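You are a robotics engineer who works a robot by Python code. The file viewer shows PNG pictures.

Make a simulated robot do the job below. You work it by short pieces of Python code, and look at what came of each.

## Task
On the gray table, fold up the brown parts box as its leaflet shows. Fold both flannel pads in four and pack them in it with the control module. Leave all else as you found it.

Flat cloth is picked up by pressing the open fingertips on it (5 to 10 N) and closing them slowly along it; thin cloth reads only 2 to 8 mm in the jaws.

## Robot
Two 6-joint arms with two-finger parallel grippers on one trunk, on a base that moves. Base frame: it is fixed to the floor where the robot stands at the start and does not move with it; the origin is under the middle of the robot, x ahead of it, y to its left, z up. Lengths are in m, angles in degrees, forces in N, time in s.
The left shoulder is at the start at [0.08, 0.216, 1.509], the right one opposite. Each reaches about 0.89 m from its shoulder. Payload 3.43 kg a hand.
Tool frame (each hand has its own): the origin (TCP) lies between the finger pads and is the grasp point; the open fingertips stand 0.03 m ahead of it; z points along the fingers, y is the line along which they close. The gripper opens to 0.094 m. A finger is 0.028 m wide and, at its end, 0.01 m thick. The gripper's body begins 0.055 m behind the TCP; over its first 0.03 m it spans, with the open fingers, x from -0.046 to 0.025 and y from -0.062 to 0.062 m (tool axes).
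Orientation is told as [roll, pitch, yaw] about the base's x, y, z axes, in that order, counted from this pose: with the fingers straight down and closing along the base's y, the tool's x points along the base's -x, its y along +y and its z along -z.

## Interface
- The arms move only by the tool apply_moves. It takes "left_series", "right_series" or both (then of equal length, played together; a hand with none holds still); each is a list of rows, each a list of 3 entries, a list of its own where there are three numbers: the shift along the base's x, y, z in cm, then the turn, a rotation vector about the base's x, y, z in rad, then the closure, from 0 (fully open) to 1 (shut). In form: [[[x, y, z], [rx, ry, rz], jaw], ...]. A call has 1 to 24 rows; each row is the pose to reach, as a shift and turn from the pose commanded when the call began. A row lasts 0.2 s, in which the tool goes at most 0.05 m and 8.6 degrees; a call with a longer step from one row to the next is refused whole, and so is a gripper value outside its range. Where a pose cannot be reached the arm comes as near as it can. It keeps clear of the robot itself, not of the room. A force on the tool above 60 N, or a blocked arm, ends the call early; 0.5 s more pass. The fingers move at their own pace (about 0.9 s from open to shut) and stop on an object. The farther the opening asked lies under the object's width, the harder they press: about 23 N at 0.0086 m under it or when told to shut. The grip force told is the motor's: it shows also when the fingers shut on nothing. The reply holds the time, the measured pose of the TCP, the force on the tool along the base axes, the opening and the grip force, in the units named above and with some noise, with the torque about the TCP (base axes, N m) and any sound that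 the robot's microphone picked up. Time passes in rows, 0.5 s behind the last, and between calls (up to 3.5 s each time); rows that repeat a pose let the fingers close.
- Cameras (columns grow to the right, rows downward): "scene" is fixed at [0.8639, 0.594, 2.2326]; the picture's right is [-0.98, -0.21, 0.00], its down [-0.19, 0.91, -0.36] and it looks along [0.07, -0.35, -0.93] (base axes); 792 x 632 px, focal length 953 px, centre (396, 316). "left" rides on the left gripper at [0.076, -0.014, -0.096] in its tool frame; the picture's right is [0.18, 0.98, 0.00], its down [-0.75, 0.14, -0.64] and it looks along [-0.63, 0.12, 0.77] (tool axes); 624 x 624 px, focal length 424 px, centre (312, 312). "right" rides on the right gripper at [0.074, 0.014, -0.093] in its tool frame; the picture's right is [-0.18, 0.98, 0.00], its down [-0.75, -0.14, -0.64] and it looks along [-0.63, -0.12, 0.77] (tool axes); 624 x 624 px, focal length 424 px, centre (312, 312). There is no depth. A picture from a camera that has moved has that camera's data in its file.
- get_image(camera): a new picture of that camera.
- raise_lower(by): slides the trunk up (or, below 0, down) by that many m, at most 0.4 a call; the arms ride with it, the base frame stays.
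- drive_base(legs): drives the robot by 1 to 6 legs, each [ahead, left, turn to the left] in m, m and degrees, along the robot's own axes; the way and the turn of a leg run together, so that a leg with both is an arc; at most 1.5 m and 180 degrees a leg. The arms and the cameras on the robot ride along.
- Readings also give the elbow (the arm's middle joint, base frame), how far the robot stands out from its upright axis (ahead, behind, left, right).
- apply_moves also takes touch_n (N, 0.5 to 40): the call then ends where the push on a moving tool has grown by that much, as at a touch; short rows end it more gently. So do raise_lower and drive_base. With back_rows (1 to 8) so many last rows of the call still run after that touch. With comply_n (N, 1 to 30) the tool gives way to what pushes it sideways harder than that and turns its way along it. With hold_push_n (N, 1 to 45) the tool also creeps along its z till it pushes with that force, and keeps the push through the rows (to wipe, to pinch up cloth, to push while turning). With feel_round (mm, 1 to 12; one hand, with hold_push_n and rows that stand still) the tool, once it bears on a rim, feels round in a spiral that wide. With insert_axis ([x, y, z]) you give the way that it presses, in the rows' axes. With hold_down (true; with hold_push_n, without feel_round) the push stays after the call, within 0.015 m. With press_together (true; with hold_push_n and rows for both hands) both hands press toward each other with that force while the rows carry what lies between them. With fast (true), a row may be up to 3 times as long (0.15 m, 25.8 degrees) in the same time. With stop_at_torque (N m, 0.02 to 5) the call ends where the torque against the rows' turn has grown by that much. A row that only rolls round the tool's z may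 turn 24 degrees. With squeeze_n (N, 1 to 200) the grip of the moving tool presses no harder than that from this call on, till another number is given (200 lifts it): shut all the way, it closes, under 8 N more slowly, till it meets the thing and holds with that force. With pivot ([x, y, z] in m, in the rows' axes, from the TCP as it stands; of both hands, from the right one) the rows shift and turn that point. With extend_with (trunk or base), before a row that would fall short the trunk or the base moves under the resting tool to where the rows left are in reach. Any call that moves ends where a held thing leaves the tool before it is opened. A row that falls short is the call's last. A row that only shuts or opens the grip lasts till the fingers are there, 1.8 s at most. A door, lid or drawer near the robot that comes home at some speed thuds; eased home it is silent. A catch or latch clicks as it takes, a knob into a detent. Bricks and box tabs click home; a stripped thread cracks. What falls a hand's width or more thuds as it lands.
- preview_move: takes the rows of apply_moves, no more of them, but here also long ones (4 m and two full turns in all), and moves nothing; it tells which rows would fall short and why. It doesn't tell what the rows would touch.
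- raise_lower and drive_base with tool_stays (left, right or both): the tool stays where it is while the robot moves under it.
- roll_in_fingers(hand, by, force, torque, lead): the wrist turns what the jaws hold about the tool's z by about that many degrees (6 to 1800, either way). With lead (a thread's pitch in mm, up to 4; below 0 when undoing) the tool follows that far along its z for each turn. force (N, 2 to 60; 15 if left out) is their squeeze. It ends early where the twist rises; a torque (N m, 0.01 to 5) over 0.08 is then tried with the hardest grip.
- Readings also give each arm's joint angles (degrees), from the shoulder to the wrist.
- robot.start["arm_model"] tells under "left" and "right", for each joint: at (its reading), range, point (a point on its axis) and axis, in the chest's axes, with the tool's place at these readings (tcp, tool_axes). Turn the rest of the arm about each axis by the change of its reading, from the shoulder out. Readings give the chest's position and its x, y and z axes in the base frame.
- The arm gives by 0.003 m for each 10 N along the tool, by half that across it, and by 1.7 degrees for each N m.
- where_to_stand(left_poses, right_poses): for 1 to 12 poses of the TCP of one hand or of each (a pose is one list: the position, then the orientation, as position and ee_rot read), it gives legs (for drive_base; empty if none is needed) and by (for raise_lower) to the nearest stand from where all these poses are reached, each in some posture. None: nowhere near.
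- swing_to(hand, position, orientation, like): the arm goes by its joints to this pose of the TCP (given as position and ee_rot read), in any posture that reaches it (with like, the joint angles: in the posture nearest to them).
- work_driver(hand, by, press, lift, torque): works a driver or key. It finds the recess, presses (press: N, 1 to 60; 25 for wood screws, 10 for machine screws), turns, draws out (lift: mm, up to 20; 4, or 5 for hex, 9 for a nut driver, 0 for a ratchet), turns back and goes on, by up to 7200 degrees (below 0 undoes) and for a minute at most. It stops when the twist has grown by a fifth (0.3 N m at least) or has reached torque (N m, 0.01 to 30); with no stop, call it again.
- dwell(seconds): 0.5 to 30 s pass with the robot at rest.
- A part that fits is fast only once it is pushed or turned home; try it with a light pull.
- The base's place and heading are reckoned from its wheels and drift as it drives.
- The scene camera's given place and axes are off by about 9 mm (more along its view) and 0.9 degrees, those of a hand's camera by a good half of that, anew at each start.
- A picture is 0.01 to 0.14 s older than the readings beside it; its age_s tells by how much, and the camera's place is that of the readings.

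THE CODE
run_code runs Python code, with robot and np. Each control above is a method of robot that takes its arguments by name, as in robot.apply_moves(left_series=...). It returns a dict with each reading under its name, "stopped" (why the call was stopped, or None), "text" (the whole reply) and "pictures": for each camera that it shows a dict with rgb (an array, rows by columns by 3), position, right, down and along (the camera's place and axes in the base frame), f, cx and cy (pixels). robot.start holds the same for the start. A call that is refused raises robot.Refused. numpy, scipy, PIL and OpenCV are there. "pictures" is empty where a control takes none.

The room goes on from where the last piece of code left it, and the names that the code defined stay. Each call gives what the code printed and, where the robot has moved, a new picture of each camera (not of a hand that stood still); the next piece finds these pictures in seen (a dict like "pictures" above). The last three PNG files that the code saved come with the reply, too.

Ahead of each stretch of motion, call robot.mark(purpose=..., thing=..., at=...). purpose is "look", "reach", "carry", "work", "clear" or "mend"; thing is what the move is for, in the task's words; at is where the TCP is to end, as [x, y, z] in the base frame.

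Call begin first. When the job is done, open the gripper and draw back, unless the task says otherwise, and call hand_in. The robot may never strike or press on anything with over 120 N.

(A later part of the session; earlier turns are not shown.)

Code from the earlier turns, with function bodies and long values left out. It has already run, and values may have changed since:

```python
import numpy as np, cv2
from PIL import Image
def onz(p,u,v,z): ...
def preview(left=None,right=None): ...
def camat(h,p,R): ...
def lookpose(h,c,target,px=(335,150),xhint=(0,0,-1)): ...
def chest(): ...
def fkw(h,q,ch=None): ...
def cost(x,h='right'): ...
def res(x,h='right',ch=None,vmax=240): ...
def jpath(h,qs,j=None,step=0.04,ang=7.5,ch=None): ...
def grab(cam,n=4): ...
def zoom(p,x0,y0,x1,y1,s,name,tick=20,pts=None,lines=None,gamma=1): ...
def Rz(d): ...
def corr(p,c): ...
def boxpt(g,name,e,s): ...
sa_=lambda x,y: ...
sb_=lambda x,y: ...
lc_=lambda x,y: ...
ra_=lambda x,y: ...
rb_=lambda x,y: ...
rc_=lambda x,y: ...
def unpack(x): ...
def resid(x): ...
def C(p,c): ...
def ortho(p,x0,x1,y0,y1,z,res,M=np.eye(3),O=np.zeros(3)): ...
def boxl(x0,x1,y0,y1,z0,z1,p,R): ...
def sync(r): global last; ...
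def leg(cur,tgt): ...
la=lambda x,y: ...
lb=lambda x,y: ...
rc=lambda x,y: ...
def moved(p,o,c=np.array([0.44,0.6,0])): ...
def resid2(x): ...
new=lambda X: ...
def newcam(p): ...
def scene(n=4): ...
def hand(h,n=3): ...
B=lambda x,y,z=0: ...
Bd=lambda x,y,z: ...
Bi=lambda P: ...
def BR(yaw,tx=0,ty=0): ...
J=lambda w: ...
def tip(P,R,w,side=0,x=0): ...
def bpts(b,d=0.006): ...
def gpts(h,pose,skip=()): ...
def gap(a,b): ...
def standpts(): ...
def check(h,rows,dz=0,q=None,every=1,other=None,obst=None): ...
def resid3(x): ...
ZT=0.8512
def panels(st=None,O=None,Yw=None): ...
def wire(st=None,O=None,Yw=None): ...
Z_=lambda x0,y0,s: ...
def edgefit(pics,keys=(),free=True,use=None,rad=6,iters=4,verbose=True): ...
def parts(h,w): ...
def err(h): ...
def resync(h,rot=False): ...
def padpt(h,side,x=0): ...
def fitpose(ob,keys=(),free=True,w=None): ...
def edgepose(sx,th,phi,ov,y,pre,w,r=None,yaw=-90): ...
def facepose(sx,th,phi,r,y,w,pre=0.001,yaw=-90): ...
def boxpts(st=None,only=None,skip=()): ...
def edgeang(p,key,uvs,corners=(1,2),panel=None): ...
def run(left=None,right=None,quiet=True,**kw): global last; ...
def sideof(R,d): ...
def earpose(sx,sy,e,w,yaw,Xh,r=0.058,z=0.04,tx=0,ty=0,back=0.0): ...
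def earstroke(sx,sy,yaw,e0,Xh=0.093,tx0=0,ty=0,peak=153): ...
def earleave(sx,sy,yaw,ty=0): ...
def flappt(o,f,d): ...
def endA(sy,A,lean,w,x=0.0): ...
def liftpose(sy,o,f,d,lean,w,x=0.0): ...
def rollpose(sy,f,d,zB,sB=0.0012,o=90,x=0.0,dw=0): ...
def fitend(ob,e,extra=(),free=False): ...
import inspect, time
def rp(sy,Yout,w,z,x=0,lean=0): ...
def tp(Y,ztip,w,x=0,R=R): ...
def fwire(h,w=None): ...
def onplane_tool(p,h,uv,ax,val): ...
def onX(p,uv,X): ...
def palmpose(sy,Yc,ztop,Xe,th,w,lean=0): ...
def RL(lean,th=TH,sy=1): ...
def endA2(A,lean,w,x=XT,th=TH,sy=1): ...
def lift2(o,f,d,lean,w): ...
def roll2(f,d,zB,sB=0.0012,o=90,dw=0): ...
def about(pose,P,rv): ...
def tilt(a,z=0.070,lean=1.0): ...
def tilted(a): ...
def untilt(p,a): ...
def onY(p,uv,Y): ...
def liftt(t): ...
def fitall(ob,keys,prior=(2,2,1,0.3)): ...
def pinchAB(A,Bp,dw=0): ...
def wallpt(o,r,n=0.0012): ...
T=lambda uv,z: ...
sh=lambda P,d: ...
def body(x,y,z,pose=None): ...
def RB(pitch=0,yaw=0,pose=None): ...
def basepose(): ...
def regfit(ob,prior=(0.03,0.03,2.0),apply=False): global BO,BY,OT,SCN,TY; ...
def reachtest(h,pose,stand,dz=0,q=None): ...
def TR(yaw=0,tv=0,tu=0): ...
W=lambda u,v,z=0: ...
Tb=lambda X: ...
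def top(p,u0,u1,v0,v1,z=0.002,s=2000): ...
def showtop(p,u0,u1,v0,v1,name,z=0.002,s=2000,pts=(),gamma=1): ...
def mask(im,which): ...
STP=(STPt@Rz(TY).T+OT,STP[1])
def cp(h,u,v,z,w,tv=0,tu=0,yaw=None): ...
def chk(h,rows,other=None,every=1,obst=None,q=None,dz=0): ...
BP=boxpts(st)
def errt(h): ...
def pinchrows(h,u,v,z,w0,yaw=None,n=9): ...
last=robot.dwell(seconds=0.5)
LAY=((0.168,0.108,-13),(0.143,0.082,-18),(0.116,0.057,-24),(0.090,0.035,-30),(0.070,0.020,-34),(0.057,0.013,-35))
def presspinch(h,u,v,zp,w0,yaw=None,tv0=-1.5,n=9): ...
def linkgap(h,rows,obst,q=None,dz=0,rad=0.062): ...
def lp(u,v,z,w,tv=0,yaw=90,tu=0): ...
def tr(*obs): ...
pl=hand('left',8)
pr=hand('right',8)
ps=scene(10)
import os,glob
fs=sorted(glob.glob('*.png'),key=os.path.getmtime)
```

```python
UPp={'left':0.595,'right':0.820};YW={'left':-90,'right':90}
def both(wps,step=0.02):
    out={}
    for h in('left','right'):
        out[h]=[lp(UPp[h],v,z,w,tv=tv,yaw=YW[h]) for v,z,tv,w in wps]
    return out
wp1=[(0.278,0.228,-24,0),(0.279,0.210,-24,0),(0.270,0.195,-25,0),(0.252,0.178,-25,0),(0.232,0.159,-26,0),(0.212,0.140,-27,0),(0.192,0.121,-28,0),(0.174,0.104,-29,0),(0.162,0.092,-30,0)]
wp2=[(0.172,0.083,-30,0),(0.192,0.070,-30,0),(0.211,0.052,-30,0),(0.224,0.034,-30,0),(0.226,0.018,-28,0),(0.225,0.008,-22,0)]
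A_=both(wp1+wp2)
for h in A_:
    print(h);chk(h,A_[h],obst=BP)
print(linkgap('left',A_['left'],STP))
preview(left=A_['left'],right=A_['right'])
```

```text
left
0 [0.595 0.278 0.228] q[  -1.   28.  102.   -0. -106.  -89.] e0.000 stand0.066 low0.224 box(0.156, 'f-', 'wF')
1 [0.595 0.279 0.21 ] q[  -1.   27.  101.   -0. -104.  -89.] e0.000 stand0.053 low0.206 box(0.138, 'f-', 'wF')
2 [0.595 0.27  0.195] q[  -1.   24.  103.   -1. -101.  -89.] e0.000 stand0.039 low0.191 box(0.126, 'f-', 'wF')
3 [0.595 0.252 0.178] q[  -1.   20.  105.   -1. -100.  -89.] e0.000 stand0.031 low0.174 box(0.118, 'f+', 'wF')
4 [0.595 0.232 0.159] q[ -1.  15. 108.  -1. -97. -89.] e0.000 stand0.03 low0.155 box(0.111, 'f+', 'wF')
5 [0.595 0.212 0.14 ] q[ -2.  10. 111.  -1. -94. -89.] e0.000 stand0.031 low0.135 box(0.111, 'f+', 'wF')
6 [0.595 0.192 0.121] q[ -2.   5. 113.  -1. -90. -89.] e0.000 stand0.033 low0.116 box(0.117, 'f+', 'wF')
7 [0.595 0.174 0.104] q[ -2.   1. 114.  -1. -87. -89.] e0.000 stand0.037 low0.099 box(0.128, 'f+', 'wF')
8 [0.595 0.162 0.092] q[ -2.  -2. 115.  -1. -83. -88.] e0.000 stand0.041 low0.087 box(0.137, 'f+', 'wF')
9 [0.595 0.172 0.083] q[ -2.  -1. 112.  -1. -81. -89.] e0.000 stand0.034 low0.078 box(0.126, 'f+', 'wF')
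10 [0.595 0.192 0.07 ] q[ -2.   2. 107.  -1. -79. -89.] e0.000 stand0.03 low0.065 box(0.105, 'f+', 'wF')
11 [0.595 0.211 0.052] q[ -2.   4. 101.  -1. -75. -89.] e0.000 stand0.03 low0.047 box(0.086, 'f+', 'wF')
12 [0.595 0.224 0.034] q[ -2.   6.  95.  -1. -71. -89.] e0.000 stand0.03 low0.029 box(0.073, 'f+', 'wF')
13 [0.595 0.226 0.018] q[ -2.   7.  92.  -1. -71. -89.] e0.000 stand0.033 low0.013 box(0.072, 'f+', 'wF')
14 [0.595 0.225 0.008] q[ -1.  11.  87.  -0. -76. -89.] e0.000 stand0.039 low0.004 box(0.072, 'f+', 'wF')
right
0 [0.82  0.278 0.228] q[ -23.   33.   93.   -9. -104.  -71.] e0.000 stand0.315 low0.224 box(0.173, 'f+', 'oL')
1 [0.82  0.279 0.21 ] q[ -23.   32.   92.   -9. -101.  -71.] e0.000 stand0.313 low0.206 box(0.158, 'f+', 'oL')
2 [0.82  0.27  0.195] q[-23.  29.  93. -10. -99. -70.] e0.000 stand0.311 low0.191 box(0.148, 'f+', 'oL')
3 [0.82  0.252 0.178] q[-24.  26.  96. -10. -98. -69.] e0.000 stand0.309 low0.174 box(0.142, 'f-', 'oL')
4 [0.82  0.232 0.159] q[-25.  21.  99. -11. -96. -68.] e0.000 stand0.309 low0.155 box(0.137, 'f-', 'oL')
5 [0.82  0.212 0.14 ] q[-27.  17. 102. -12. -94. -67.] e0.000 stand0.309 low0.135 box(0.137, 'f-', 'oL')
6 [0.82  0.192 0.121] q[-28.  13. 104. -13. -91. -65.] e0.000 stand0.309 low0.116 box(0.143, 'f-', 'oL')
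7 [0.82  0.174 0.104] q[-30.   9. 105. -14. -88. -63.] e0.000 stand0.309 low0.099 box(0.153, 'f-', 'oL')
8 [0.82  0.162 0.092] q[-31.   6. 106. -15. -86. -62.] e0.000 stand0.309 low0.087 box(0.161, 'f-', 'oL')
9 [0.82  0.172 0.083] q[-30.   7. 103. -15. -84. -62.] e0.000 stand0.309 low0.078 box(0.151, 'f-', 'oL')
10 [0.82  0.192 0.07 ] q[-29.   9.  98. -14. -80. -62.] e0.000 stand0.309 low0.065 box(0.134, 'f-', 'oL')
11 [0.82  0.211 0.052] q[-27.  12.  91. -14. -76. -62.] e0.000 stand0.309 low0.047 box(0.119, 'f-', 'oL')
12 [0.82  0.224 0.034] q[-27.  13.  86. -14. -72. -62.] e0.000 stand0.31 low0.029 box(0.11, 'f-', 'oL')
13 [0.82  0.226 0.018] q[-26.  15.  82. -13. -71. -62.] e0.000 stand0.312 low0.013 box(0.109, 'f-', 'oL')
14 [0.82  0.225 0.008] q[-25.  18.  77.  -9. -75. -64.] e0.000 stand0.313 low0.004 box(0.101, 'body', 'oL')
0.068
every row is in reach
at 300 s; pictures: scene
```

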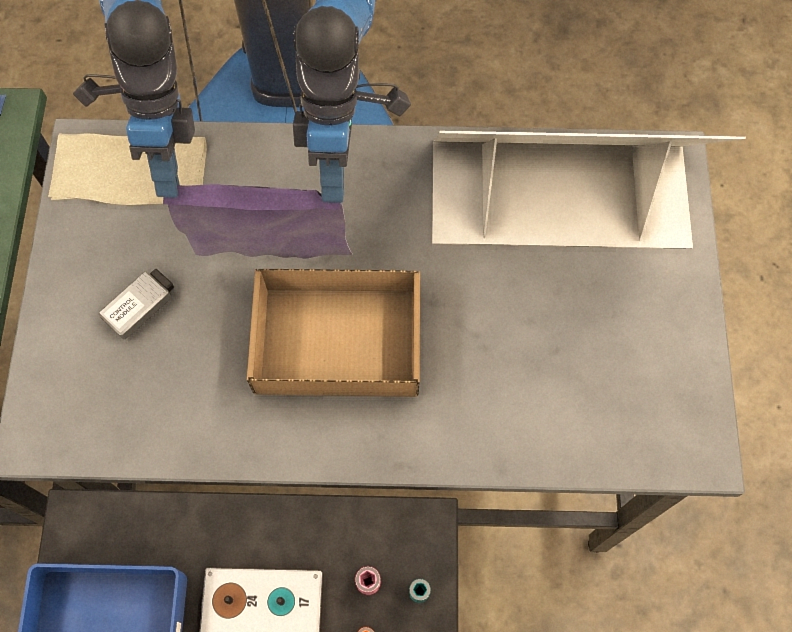

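```python
robot.mark(purpose='work',thing='purple flannel pad (first fold)',at=list(map(float,A_['left'][8][0])))
r=run(left=A_['left'][:9],right=A_['right'][:9])
errt('left');errt('right')
ps=scene();pl=hand('left');pr=hand('right')
showtop(ps,0.52,0.92,0.08,0.36,'a.png')
```

```text
left tip [0.5948 0.1613 0.0921] meas-cmd mm [-0.2 -0.7  0.1] rot [-0.1   0.   -0.12] F [-0.2  1.1  1.6] T [-0.07  0.   -0.02] w 0.0025 grip 22.8
right tip [0.82   0.1618 0.0923] meas-cmd mm [ 0.  -0.2  0.3] rot [ 0.    0.1  -0.12] F [-1.  -0.3  0.6] T [ 0.16 -0.02 -0.25] w 0.0025 grip 23.0
at 302 s; pictures: scene, right, left, a.png
```

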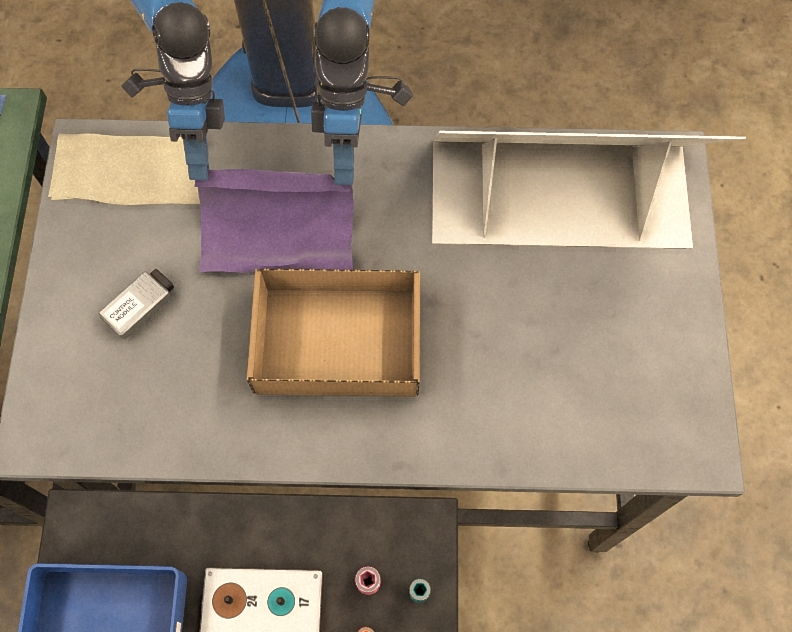

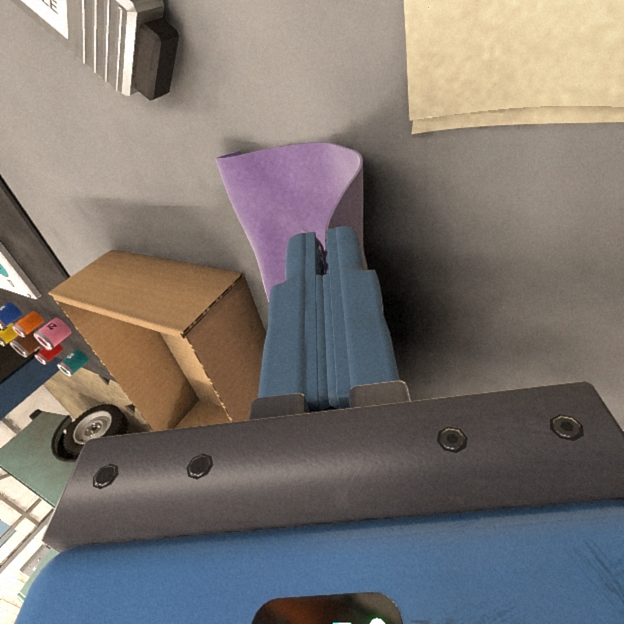

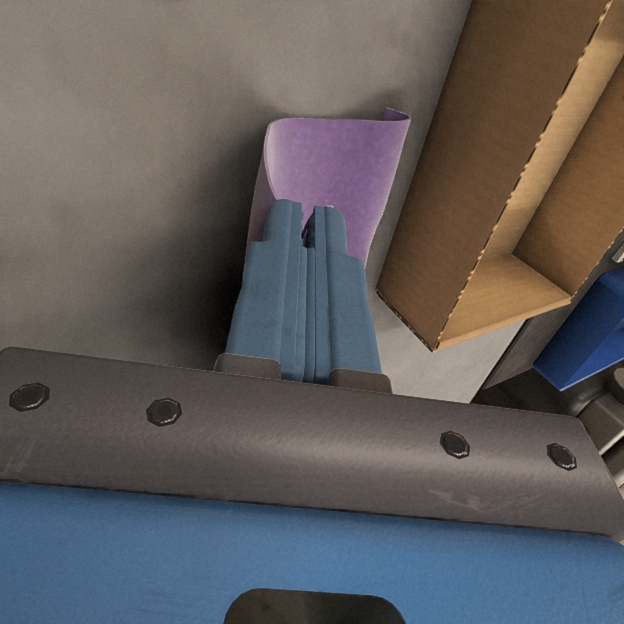

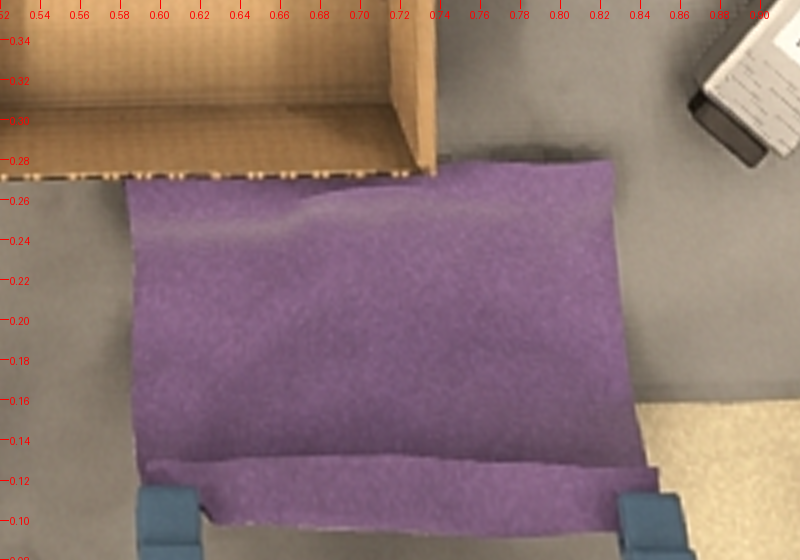

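```python
zoom(pl,240,80,440,280,4,'a.png',gamma=0.8)
zoom(pr,200,100,440,300,4,'b.png',gamma=0.8)
for nm,p,uv in (('L tip',pl,(387,107)),('L loop',pl,(410,117)),('L edge',pl,(380,120)),('L edge',pl,(300,118)),('R corner',pr,(218,157)),('R edge',pr,(320,143)),('cream low',pr,(413,133)),('cream up',pr,(408,120)),('cream low2',pr,(620,121)),('cream up2',pr,(620,107))):
    print(nm,Tb(onz(p,*uv,ZT+0.002)).round(3))
```

```text
L tip [0.577 0.261 0.002]
L loop [0.582 0.281 0.002]
L edge [0.584 0.259 0.002]
L edge [0.584 0.206 0.002]
R corner [0.818 0.291 0.002]
R edge [0.827 0.213 0.002]
cream low [0.832 0.16  0.002]
cream up [0.838 0.163 0.002]
cream low2 [0.836 0.079 0.002]
cream up2 [0.841 0.08  0.002]
at 302 s; pictures: a.png, b.png
```

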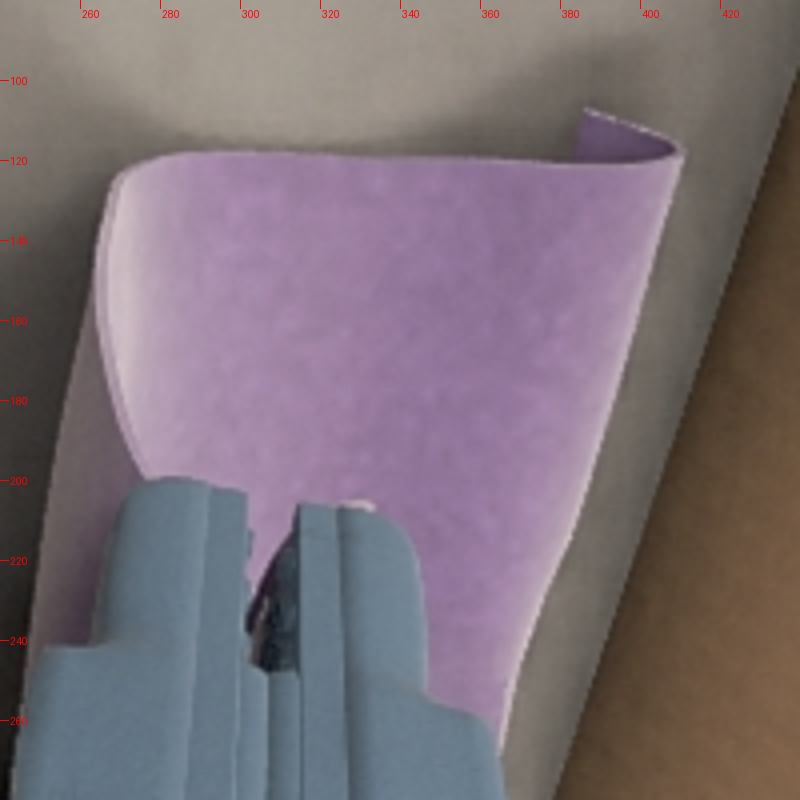

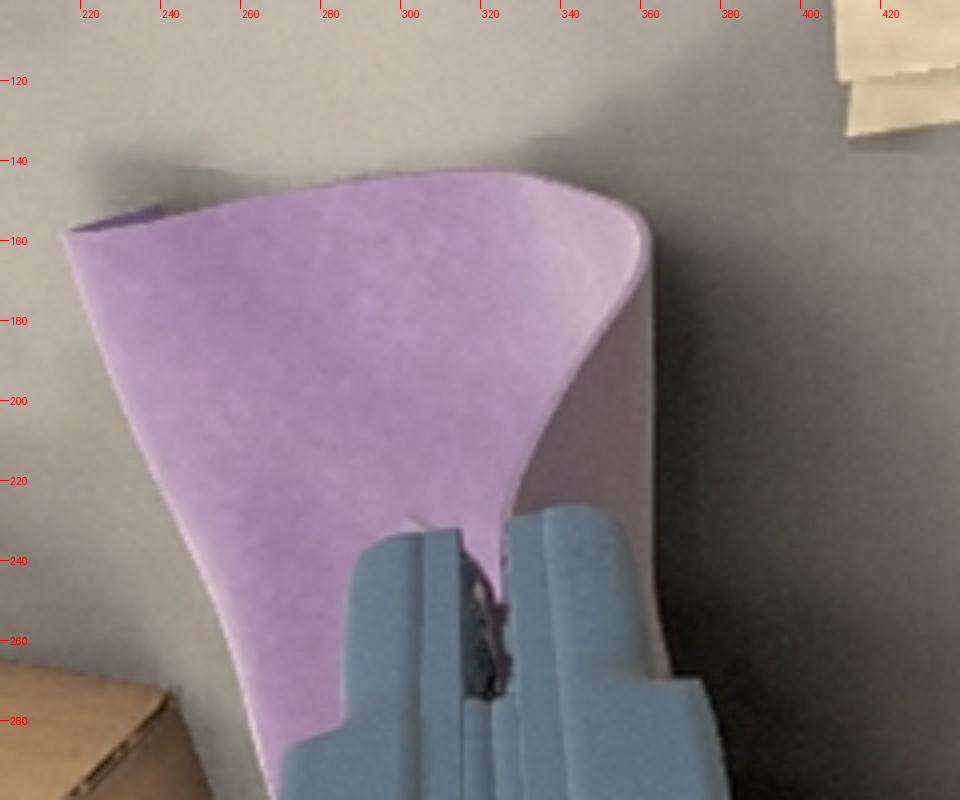

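```python
rows={}
for h in('left','right'):
    rows[h]=[lp(UPp[h]+du,v,z,0,tv=-30,yaw=YW[h]) for du,v,z in((-0.002,0.146,0.091),(-0.005,0.126,0.089),(-0.007,0.108,0.087),(-0.007,0.100,0.086))]
    chk(h,rows[h],every=3)
print(linkgap('left',rows['left'],STP))
robot.mark(purpose='work',thing='purple flannel pad (first fold)',at=list(map(float,rows['left'][-1][0])))
r=run(left=rows['left'],right=rows['right'])
errt('left');errt('right')
ps=scene();pl=hand('left');pr=hand('right')
showtop(ps,0.52,0.92,0.04,0.32,'a.png')
```

```text
0 [0.593 0.146 0.091] q[ -1.  -4. 118.  -1. -83. -89.] e0.000 stand0.05 low0.086
3 [0.588 0.1   0.086] q[ -1. -12. 124.  -0. -82. -90.] e0.000 stand0.082 low0.081
0 [0.818 0.146 0.091] q[-32.   4. 108. -16. -86. -60.] e0.000 stand0.307 low0.086
3 [0.813 0.1   0.086] q[-37.  -1. 113. -18. -88. -56.] e0.000 stand0.306 low0.081
0.092
left tip [0.5878 0.0999 0.086 ] meas-cmd mm [-0.2 -0.1  0. ] rot [-0.    0.   -0.02] F [0.6 0.9 0.9] T [-0.36  0.18  0.18] w 0.0025 grip 22.7
right tip [0.8133 0.0995 0.0863] meas-cmd mm [ 0.3 -0.5  0.3] rot [-0.1   0.1  -0.12] F [-0.8  0.3  2.3] T [-0.25  0.11 -0.17] w 0.0025 grip 22.1
at 303 s; pictures: scene, right, left, a.png
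```

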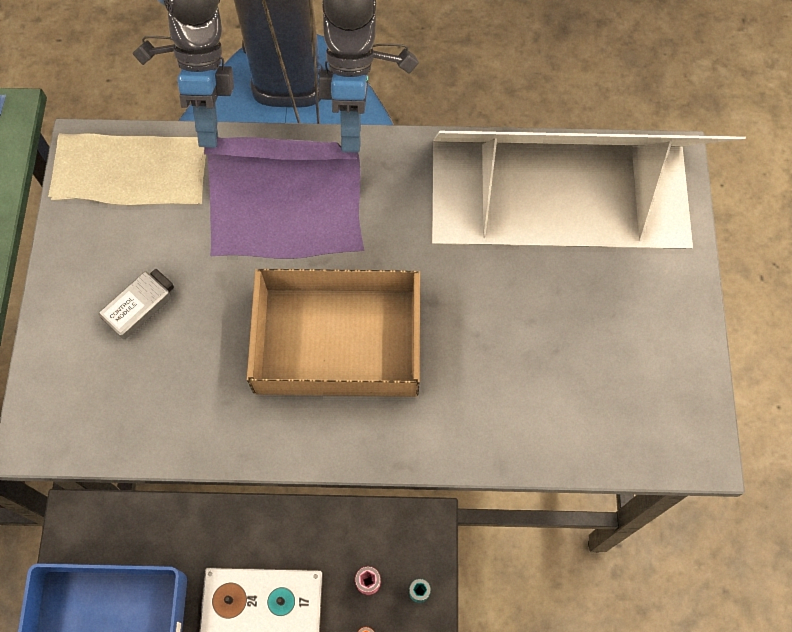

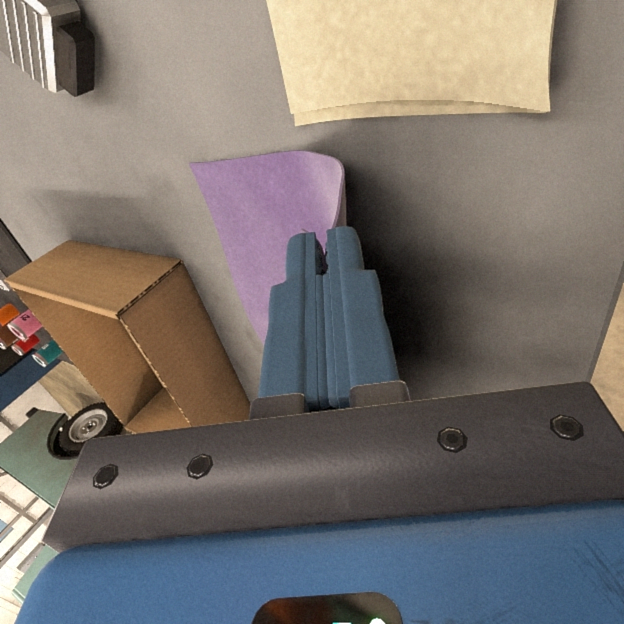

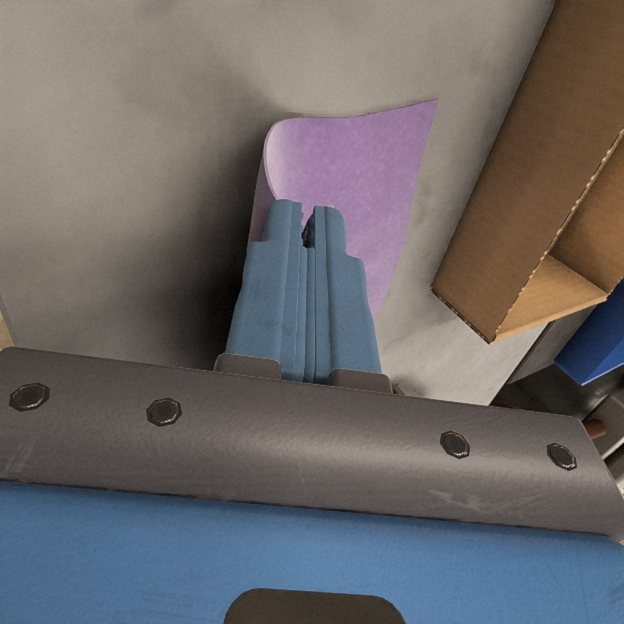

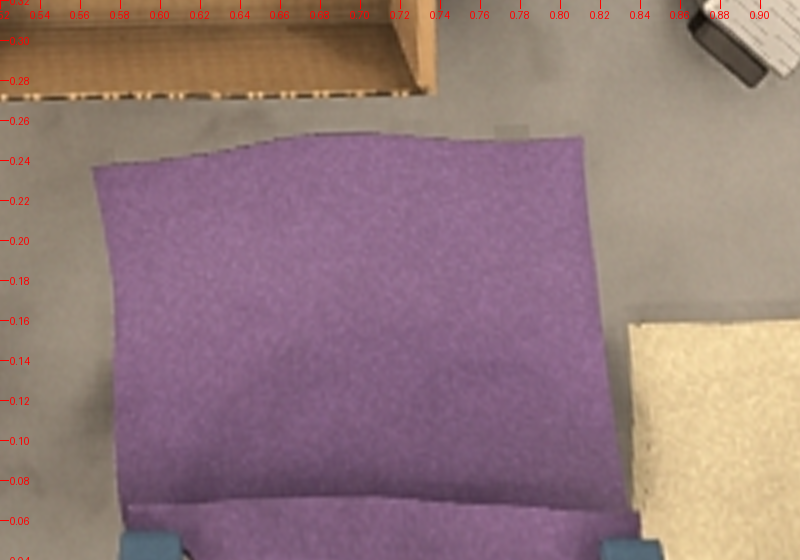

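```python
wp=[(0.0,0.116,0.081,-30),(0.15,0.138,0.072,-30),(0.4,0.160,0.059,-30),(0.7,0.179,0.044,-30),(1,0.193,0.029,-30),(1,0.196,0.017,-28),(1,0.195,0.009,-22)]
rows={'left':[lp(0.588-0.005*s,v-0.006*s,z,0,tv=tv,yaw=-90,tu=4*s) for s,v,z,tv in wp],
      'right':[lp(0.813-0.006*s,v+0.006*s,z,0,tv=tv,yaw=90) for s,v,z,tv in wp]}
for h in rows: chk(h,rows[h],every=2)
print(linkgap('left',rows['left'],STP))
robot.mark(purpose='work',thing='purple flannel pad (first fold)',at=list(map(float,rows['left'][-1][0])))
r=run(left=rows['left'],right=rows['right'])
errt('left');errt('right')
ps=scene();pl=hand('left');pr=hand('right')
showtop(ps,0.52,0.92,0.04,0.32,'a.png')
```

```text
0 [0.588 0.116 0.081] q[ -1. -10. 121.  -0. -81. -90.] e0.000 stand0.067 low0.076
2 [0.586 0.158 0.059] q[ -1.  -4. 111.  -2. -77. -89.] e0.000 stand0.03 low0.054
4 [0.583 0.187 0.029] q[ -2.   0. 101.  -5. -72. -88.] e0.000 stand0.025 low0.023
6 [0.583 0.189 0.009] q[ -2.   5.  95.  -5. -78. -88.] e0.000 stand0.027 low0.004
0 [0.813 0.116 0.081] q[-36.   0. 110. -17. -86. -57.] e0.000 stand0.304 low0.076
2 [0.811 0.162 0.059] q[-32.   6. 100. -16. -80. -59.] e0.000 stand0.3 low0.054
4 [0.807 0.199 0.029] q[-30.  11.  89. -15. -73. -59.] e0.000 stand0.296 low0.024
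6 [0.807 0.201 0.009] q[-28.  15.  81. -10. -77. -62.] e0.000 stand0.297 low0.005
0.067
left tip [0.5826 0.1889 0.0099] meas-cmd mm [-0.4 -0.   1. ] rot [-0.24  0.2  -0.27] F [ 0.3 -0.2  1.4] T [-0.05  0.06  0.  ] w 0.0025 grip 23.1
right tip [0.8072 0.2006 0.0098] meas-cmd mm [ 0.  -0.4  0.8] rot [-0.   -0.3  -0.12] F [ 0.6 -1.4  0.9] T [ 0.08  0.28 -0.07] w 0.0025 grip 22.8
at 306 s; pictures: scene, right, left, a.png
```

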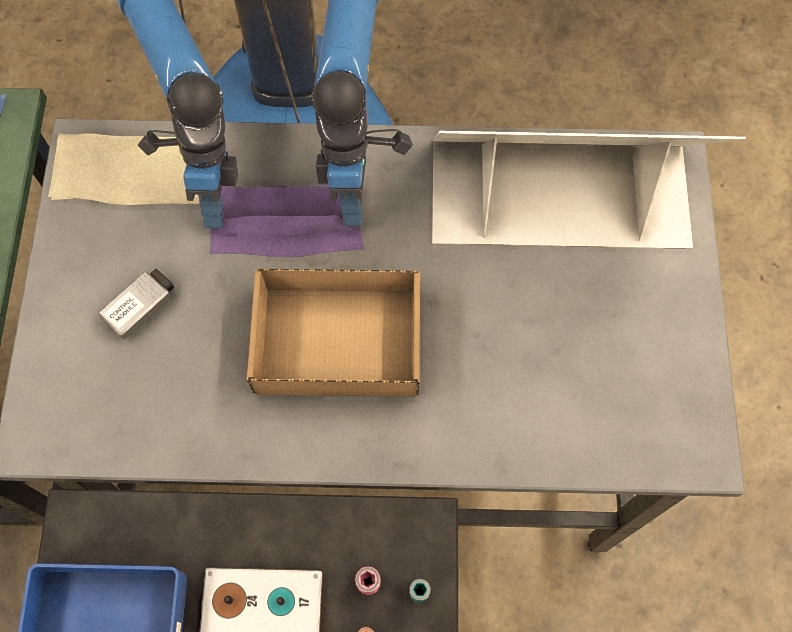

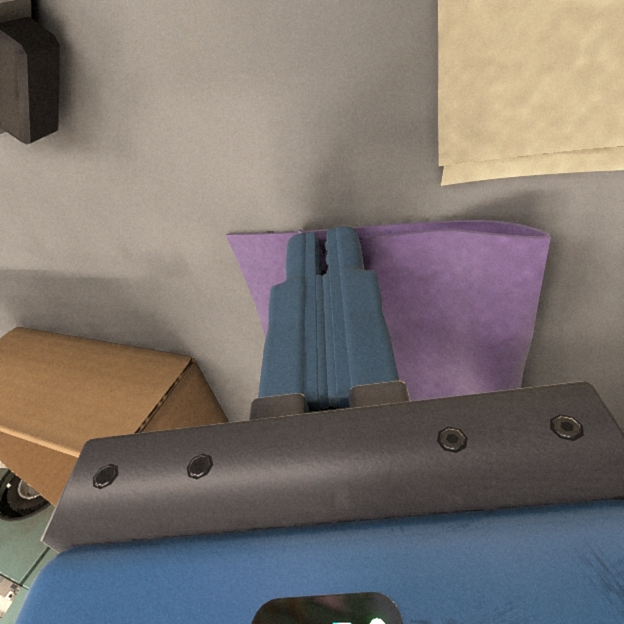

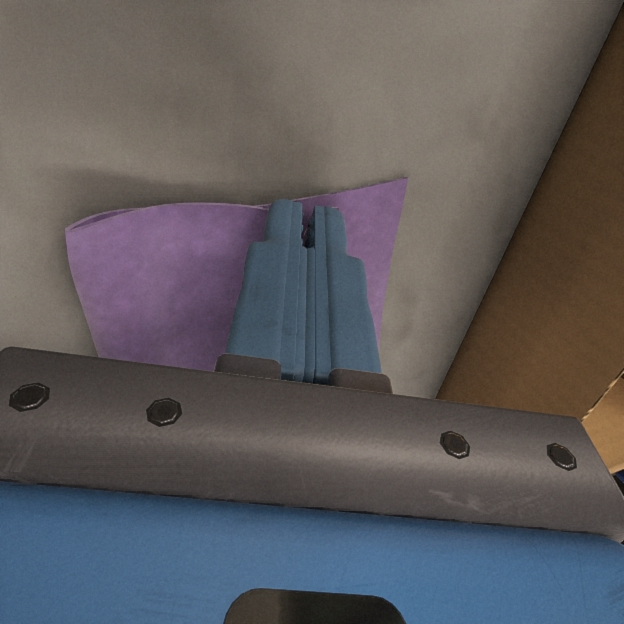

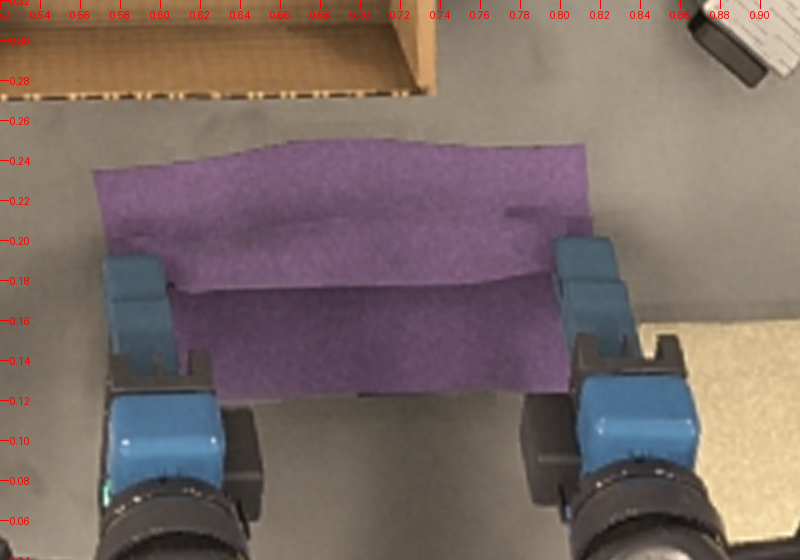

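```python
wp=[(0.0,0.008,-15,0),(0.0,0.007,-8,0),(0.001,0.006,-1,0.004),(0.007,0.006,3,0.016),(0.014,0.006,4,0.028),(0.021,0.007,4,0.040),(0.027,0.008,4,0.046)]
rows={'left':[lp(0.583,0.189+dv,z,w,tv=tv,yaw=-90,tu=4) for dv,z,tv,w in wp],
      'right':[lp(0.807,0.201+dv,z,w,tv=tv,yaw=90) for dv,z,tv,w in wp]}
for h in rows: chk(h,rows[h],every=2,obst=BP)
print(linkgap('left',rows['left'],STP))
robot.mark(purpose='clear',thing='purple flannel pad',at=list(map(float,rows['left'][-1][0])))
r=run(left=rows['left'],right=rows['right'])
errt('left');errt('right')
ps=scene();pl=hand('left');pr=hand('right')
showtop(ps,0.52,0.92,0.04,0.32,'a.png')
```

```text
0 [0.583 0.189 0.008] q[ -2.   9.  91.  -4. -85. -88.] e0.000 stand0.029 low0.004 box(0.093, 'body', 'wF')
2 [0.583 0.19  0.006] q[ -2.  19.  78.  -4. -96. -89.] e0.000 stand0.04 low0.005 box(0.068, 'body', 'wF')
4 [0.583 0.203 0.006] q[ -2.  25.  69.  -4. -98. -89.] e0.000 stand0.057 low0.003 box(0.047, 'body', 'wF')
6 [0.583 0.216 0.008] q[ -2.  27.  65.  -4. -97. -89.] e0.000 stand0.066 low0.005 box(0.035, 'body', 'wF')
0 [0.807 0.201 0.008] q[-26.  19.  77.  -7. -83. -64.] e0.000 stand0.299 low0.005 box(0.101, 'body', 'oL')
2 [0.807 0.202 0.006] q[-23.  29.  63.  -0. -91. -67.] e0.000 stand0.303 low0.006 box(0.081, 'body', 'oL')
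4 [0.807 0.215 0.006] q[-22.  36.  51.   2. -90. -68.] e0.000 stand0.304 low0.004 box(0.067, 'body', 'oL')
6 [0.807 0.228 0.008] q[-21.  39.  45.   1. -88. -68.] e0.000 stand0.305 low0.006 box(0.062, 'body', 'oL')
0.069
left tip [0.5823 0.2158 0.0079] meas-cmd mm [-0.6 -0.2 -0.1] rot [ 0.01  0.1  -0.18] F [0.1 0.1 1. ] T [ 0.18 -0.01 -0.05] w 0.0463 grip 0.1
right tip [0.8069 0.2279 0.0078] meas-cmd mm [-0.2 -0.2 -0.2] rot [ 0.1  -0.3  -0.02] F [ 0.7 -1.  -1.3] T [ 0.09  0.2  -0.04] w 0.0459 grip 0.1
at 308 s; pictures: scene, right, left, a.png
```

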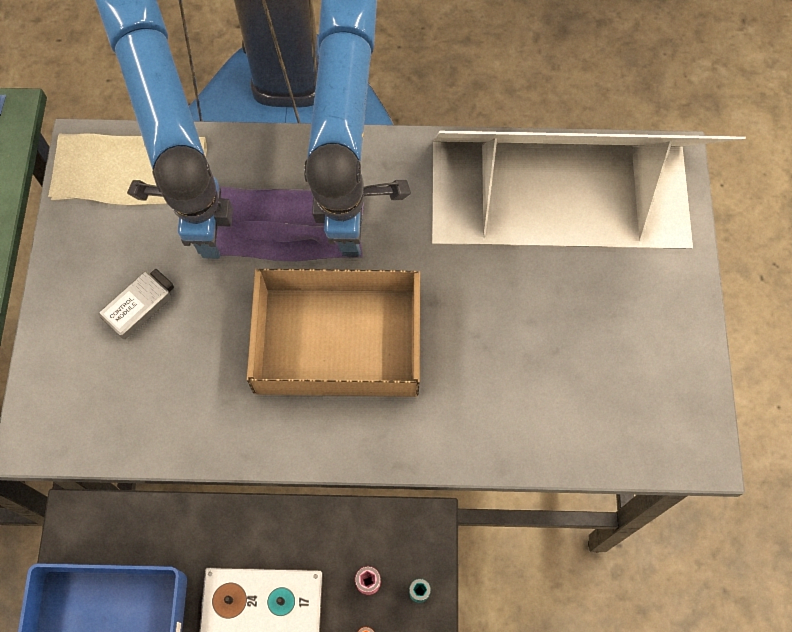

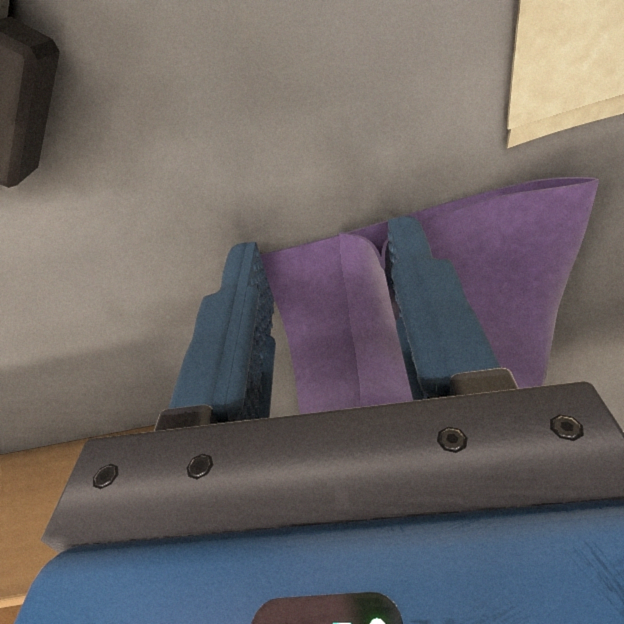

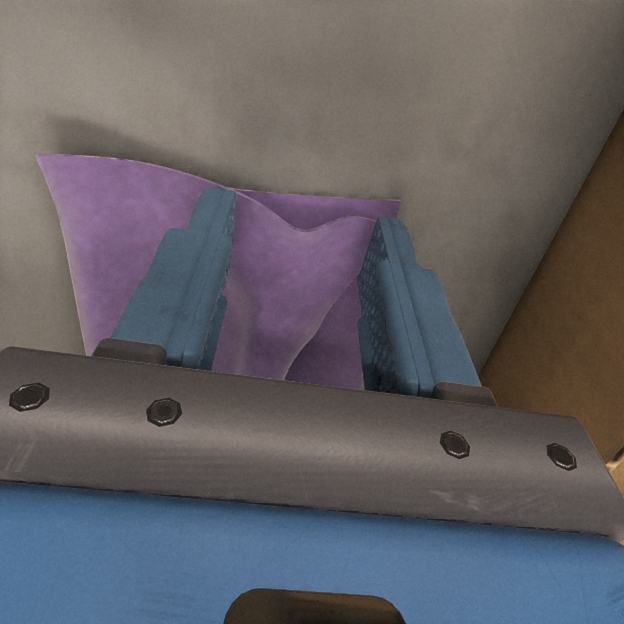

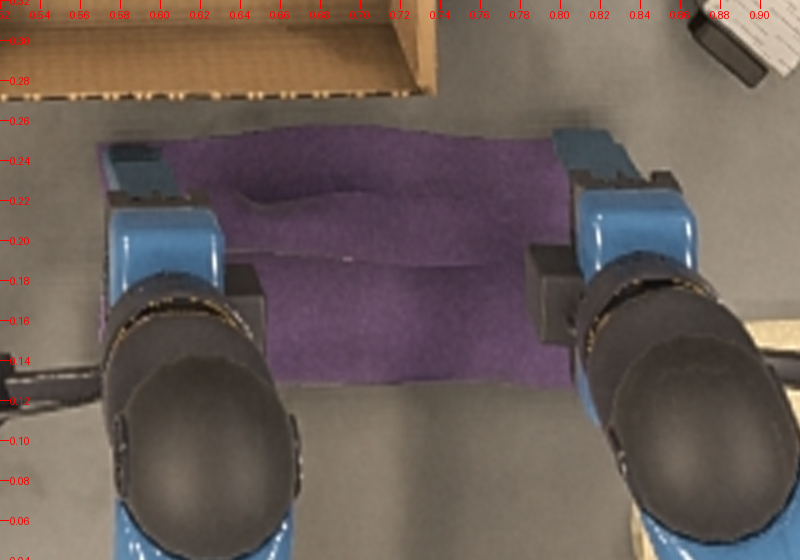

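```python
pl=hand('left',6);pr=hand('right',6)
zoom(pl,190,160,430,400,4,'a.png',gamma=0.7)
zoom(pr,220,190,460,430,4,'b.png',gamma=0.7)
for nm,p,uv,z in (('R hem corner',pr,(340,234),0.004),('R low corner',pr,(260,255),0.002),('R fold',pr,(598,180),0.005),('L low corner',pl,(400,201),0.002),('L up corner',pl,(377,219),0.008),('L fold',pl,(37,156),0.005)):
    print(nm,Tb(onz(p,*uv,ZT+z)).round(3))
```

```text
R hem corner [0.814 0.221 0.004]
R low corner [0.811 0.252 0.002]
R fold [0.815 0.13  0.005]
L low corner [0.565 0.245 0.002]
L up corner [0.57  0.238 0.008]
L fold [0.573 0.124 0.005]
at 308 s; pictures: a.png, b.png
```

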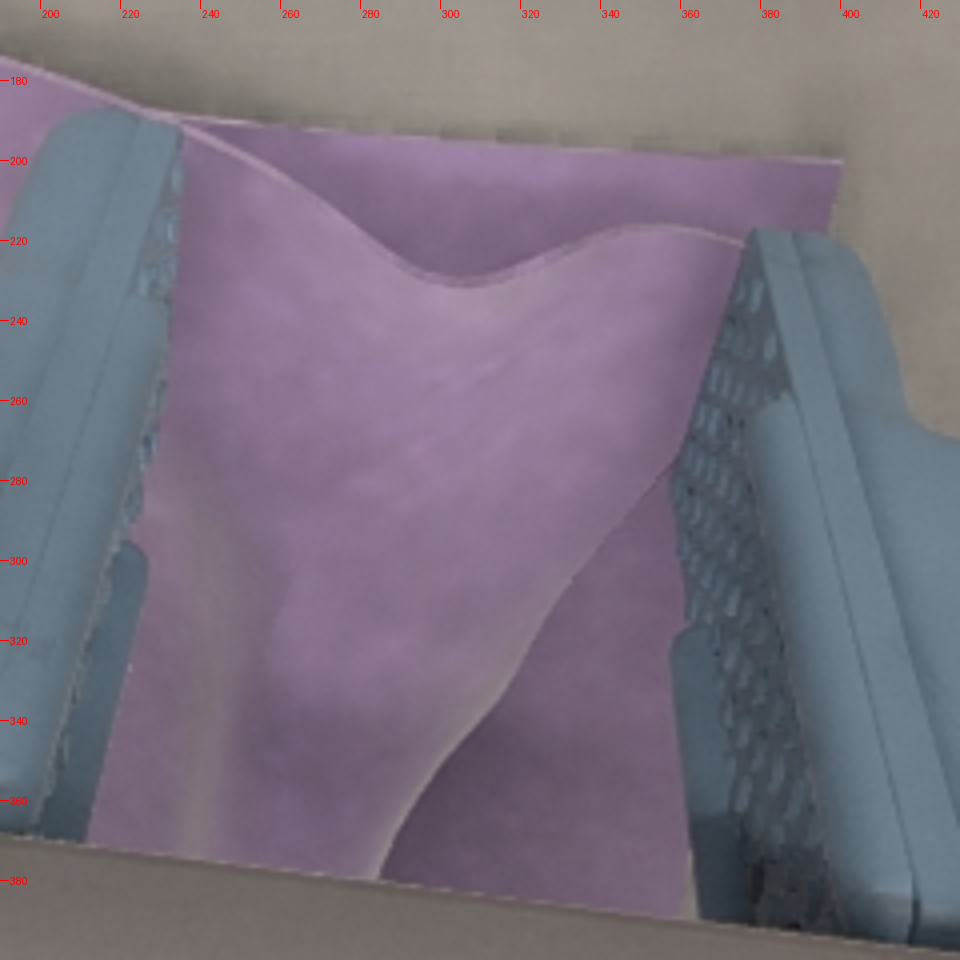

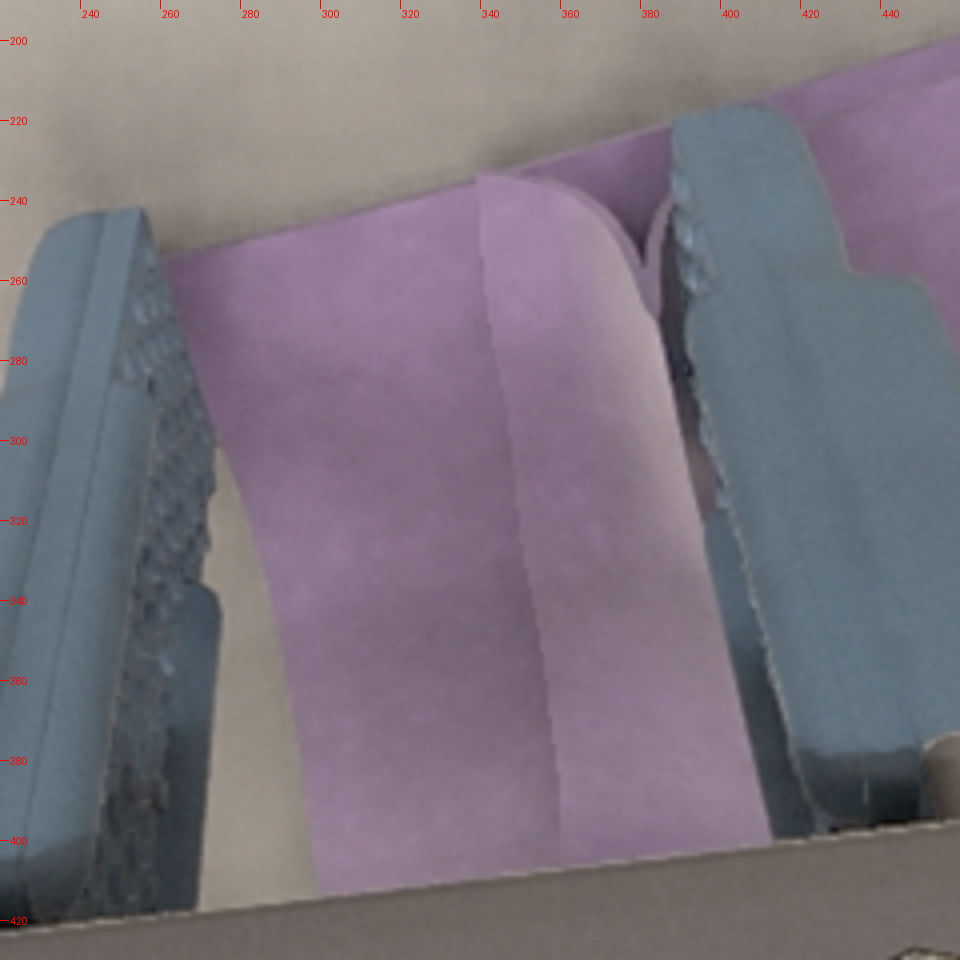

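```python
def span(h,u,vn,w,z,tv=0,tu=0): return lp(u,vn+w/2,z,w,tv=tv,yaw=YW[h],tu=tu)
R_=[span('right',0.805,0.204,w,z,tv) for w,z,tv in((0.034,0.009,3),(0.020,0.009,1.5),(0.008,0.009,0),(0.008,0.007,0),(0.008,0.003,0),(0.008,0.0,0),(0.008,-0.0012,0),(0.008,-0.0015,0))]
L_=[span('left',0.583,0.193,0.046,z,tv,tu) for z,tv,tu in((0.008,3,3),(0.008,2,2),(0.007,1,1),(0.006,0,0),(0.003,0,0),(0.0,0,0),(-0.0012,0,0),(-0.0015,0,0))]
chk('left',L_,every=4,obst=BP)
robot.mark(purpose='work',thing='purple flannel pad (smooth the ridge)',at=list(map(float,R_[-1][0])))
r=run(left=L_,right=R_)
errt('left');errt('right')
pr=hand('right');zoom(pr,220,190,460,430,3,'b.png',gamma=0.7)
```

```text
0 [0.583 0.216 0.008] q[ -1.  27.  67.  -3. -96. -89.] e0.000 stand0.064 low0.006 box(0.037, 'body', 'wF')
4 [0.583 0.216 0.003] q[  0.  24.  70.  -0. -94. -90.] e0.000 stand0.059 low0.003 box(0.04, 'body', 'wF')
7 [ 0.583  0.216 -0.001] q[  0.  24.  69.  -0. -93. -90.] e0.000 stand0.061 low-0.001 box(0.039, 'body', 'wF')
left tip [0.5823 0.2156 0.0016] meas-cmd mm [-0.6 -0.3  3.1] rot [-0.2   0.2  -0.32] F [-0.3  0.4  8.2] T [-0.12  0.07  0.02] w 0.0463 grip 0.1
right tip [0.8047 0.2074 0.0012] meas-cmd mm [-0.4 -0.6  2.7] rot [-0.   -0.1  -0.02] F [ 0.6 -2.5  7.3] T [0.17 0.05 0.04] w 0.0077 grip 0.1
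at 310 s; pictures: scene, right, left, b.png
```

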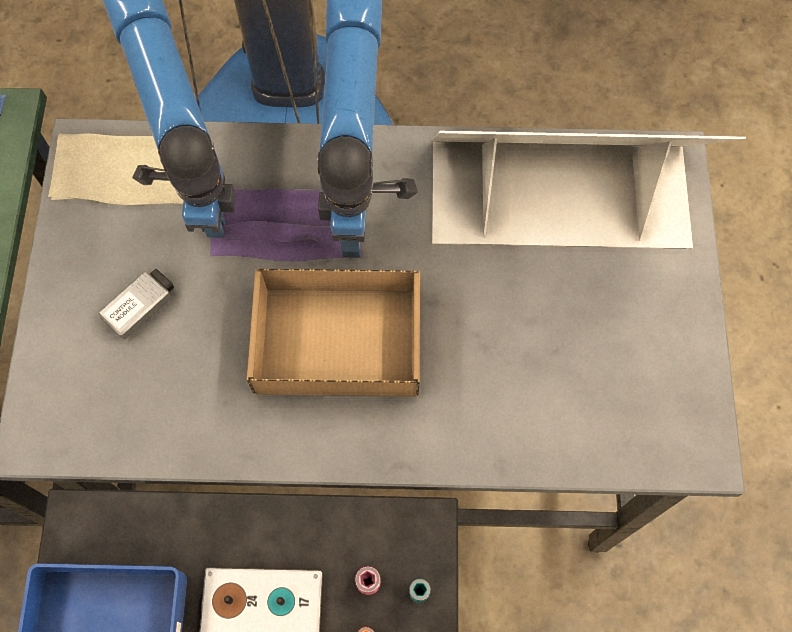

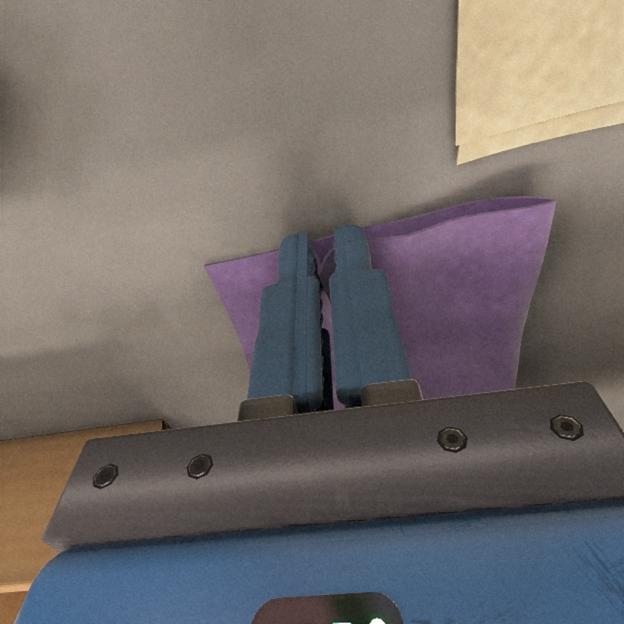

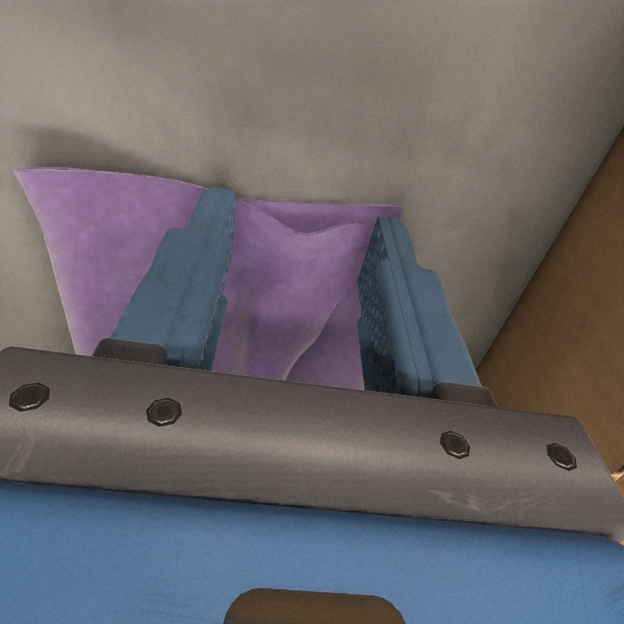

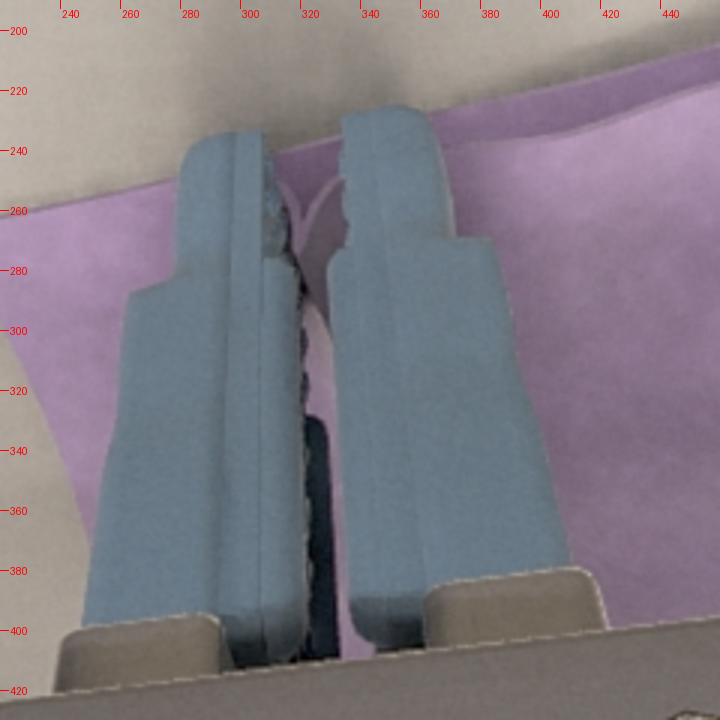

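```python
R_=[span('right',0.805,0.204,w,-0.001) for w in np.linspace(0.008,0.041,8)[1:]]
L_=[span('left',0.583,0.193,w,-0.001) for w in (0.046,0.046,0.046,0.046,0.050,0.054,0.054)]
r=run(left=L_,right=R_)
errt('left');errt('right')
ps=scene();showtop(ps,0.52,0.92,0.04,0.32,'a.png',gamma=0.7)
```

```text
left tip [0.5822 0.2192 0.0017] meas-cmd mm [-0.7 -0.7  2.7] rot [-0.1   0.2  -0.32] F [-1.2  0.3  4.5] T [-0.23 -0.18  0.16] w 0.054 grip 0.1
right tip [0.8042 0.2226 0.0015] meas-cmd mm [-0.8 -2.   2.5] rot [ 0.1  -0.1  -0.32] F [ 1.5 -2.   3.9] T [ 0.24  0.14 -0.01] w 0.0408 grip 0.1
at 312 s; pictures: scene, right, left, a.png
```

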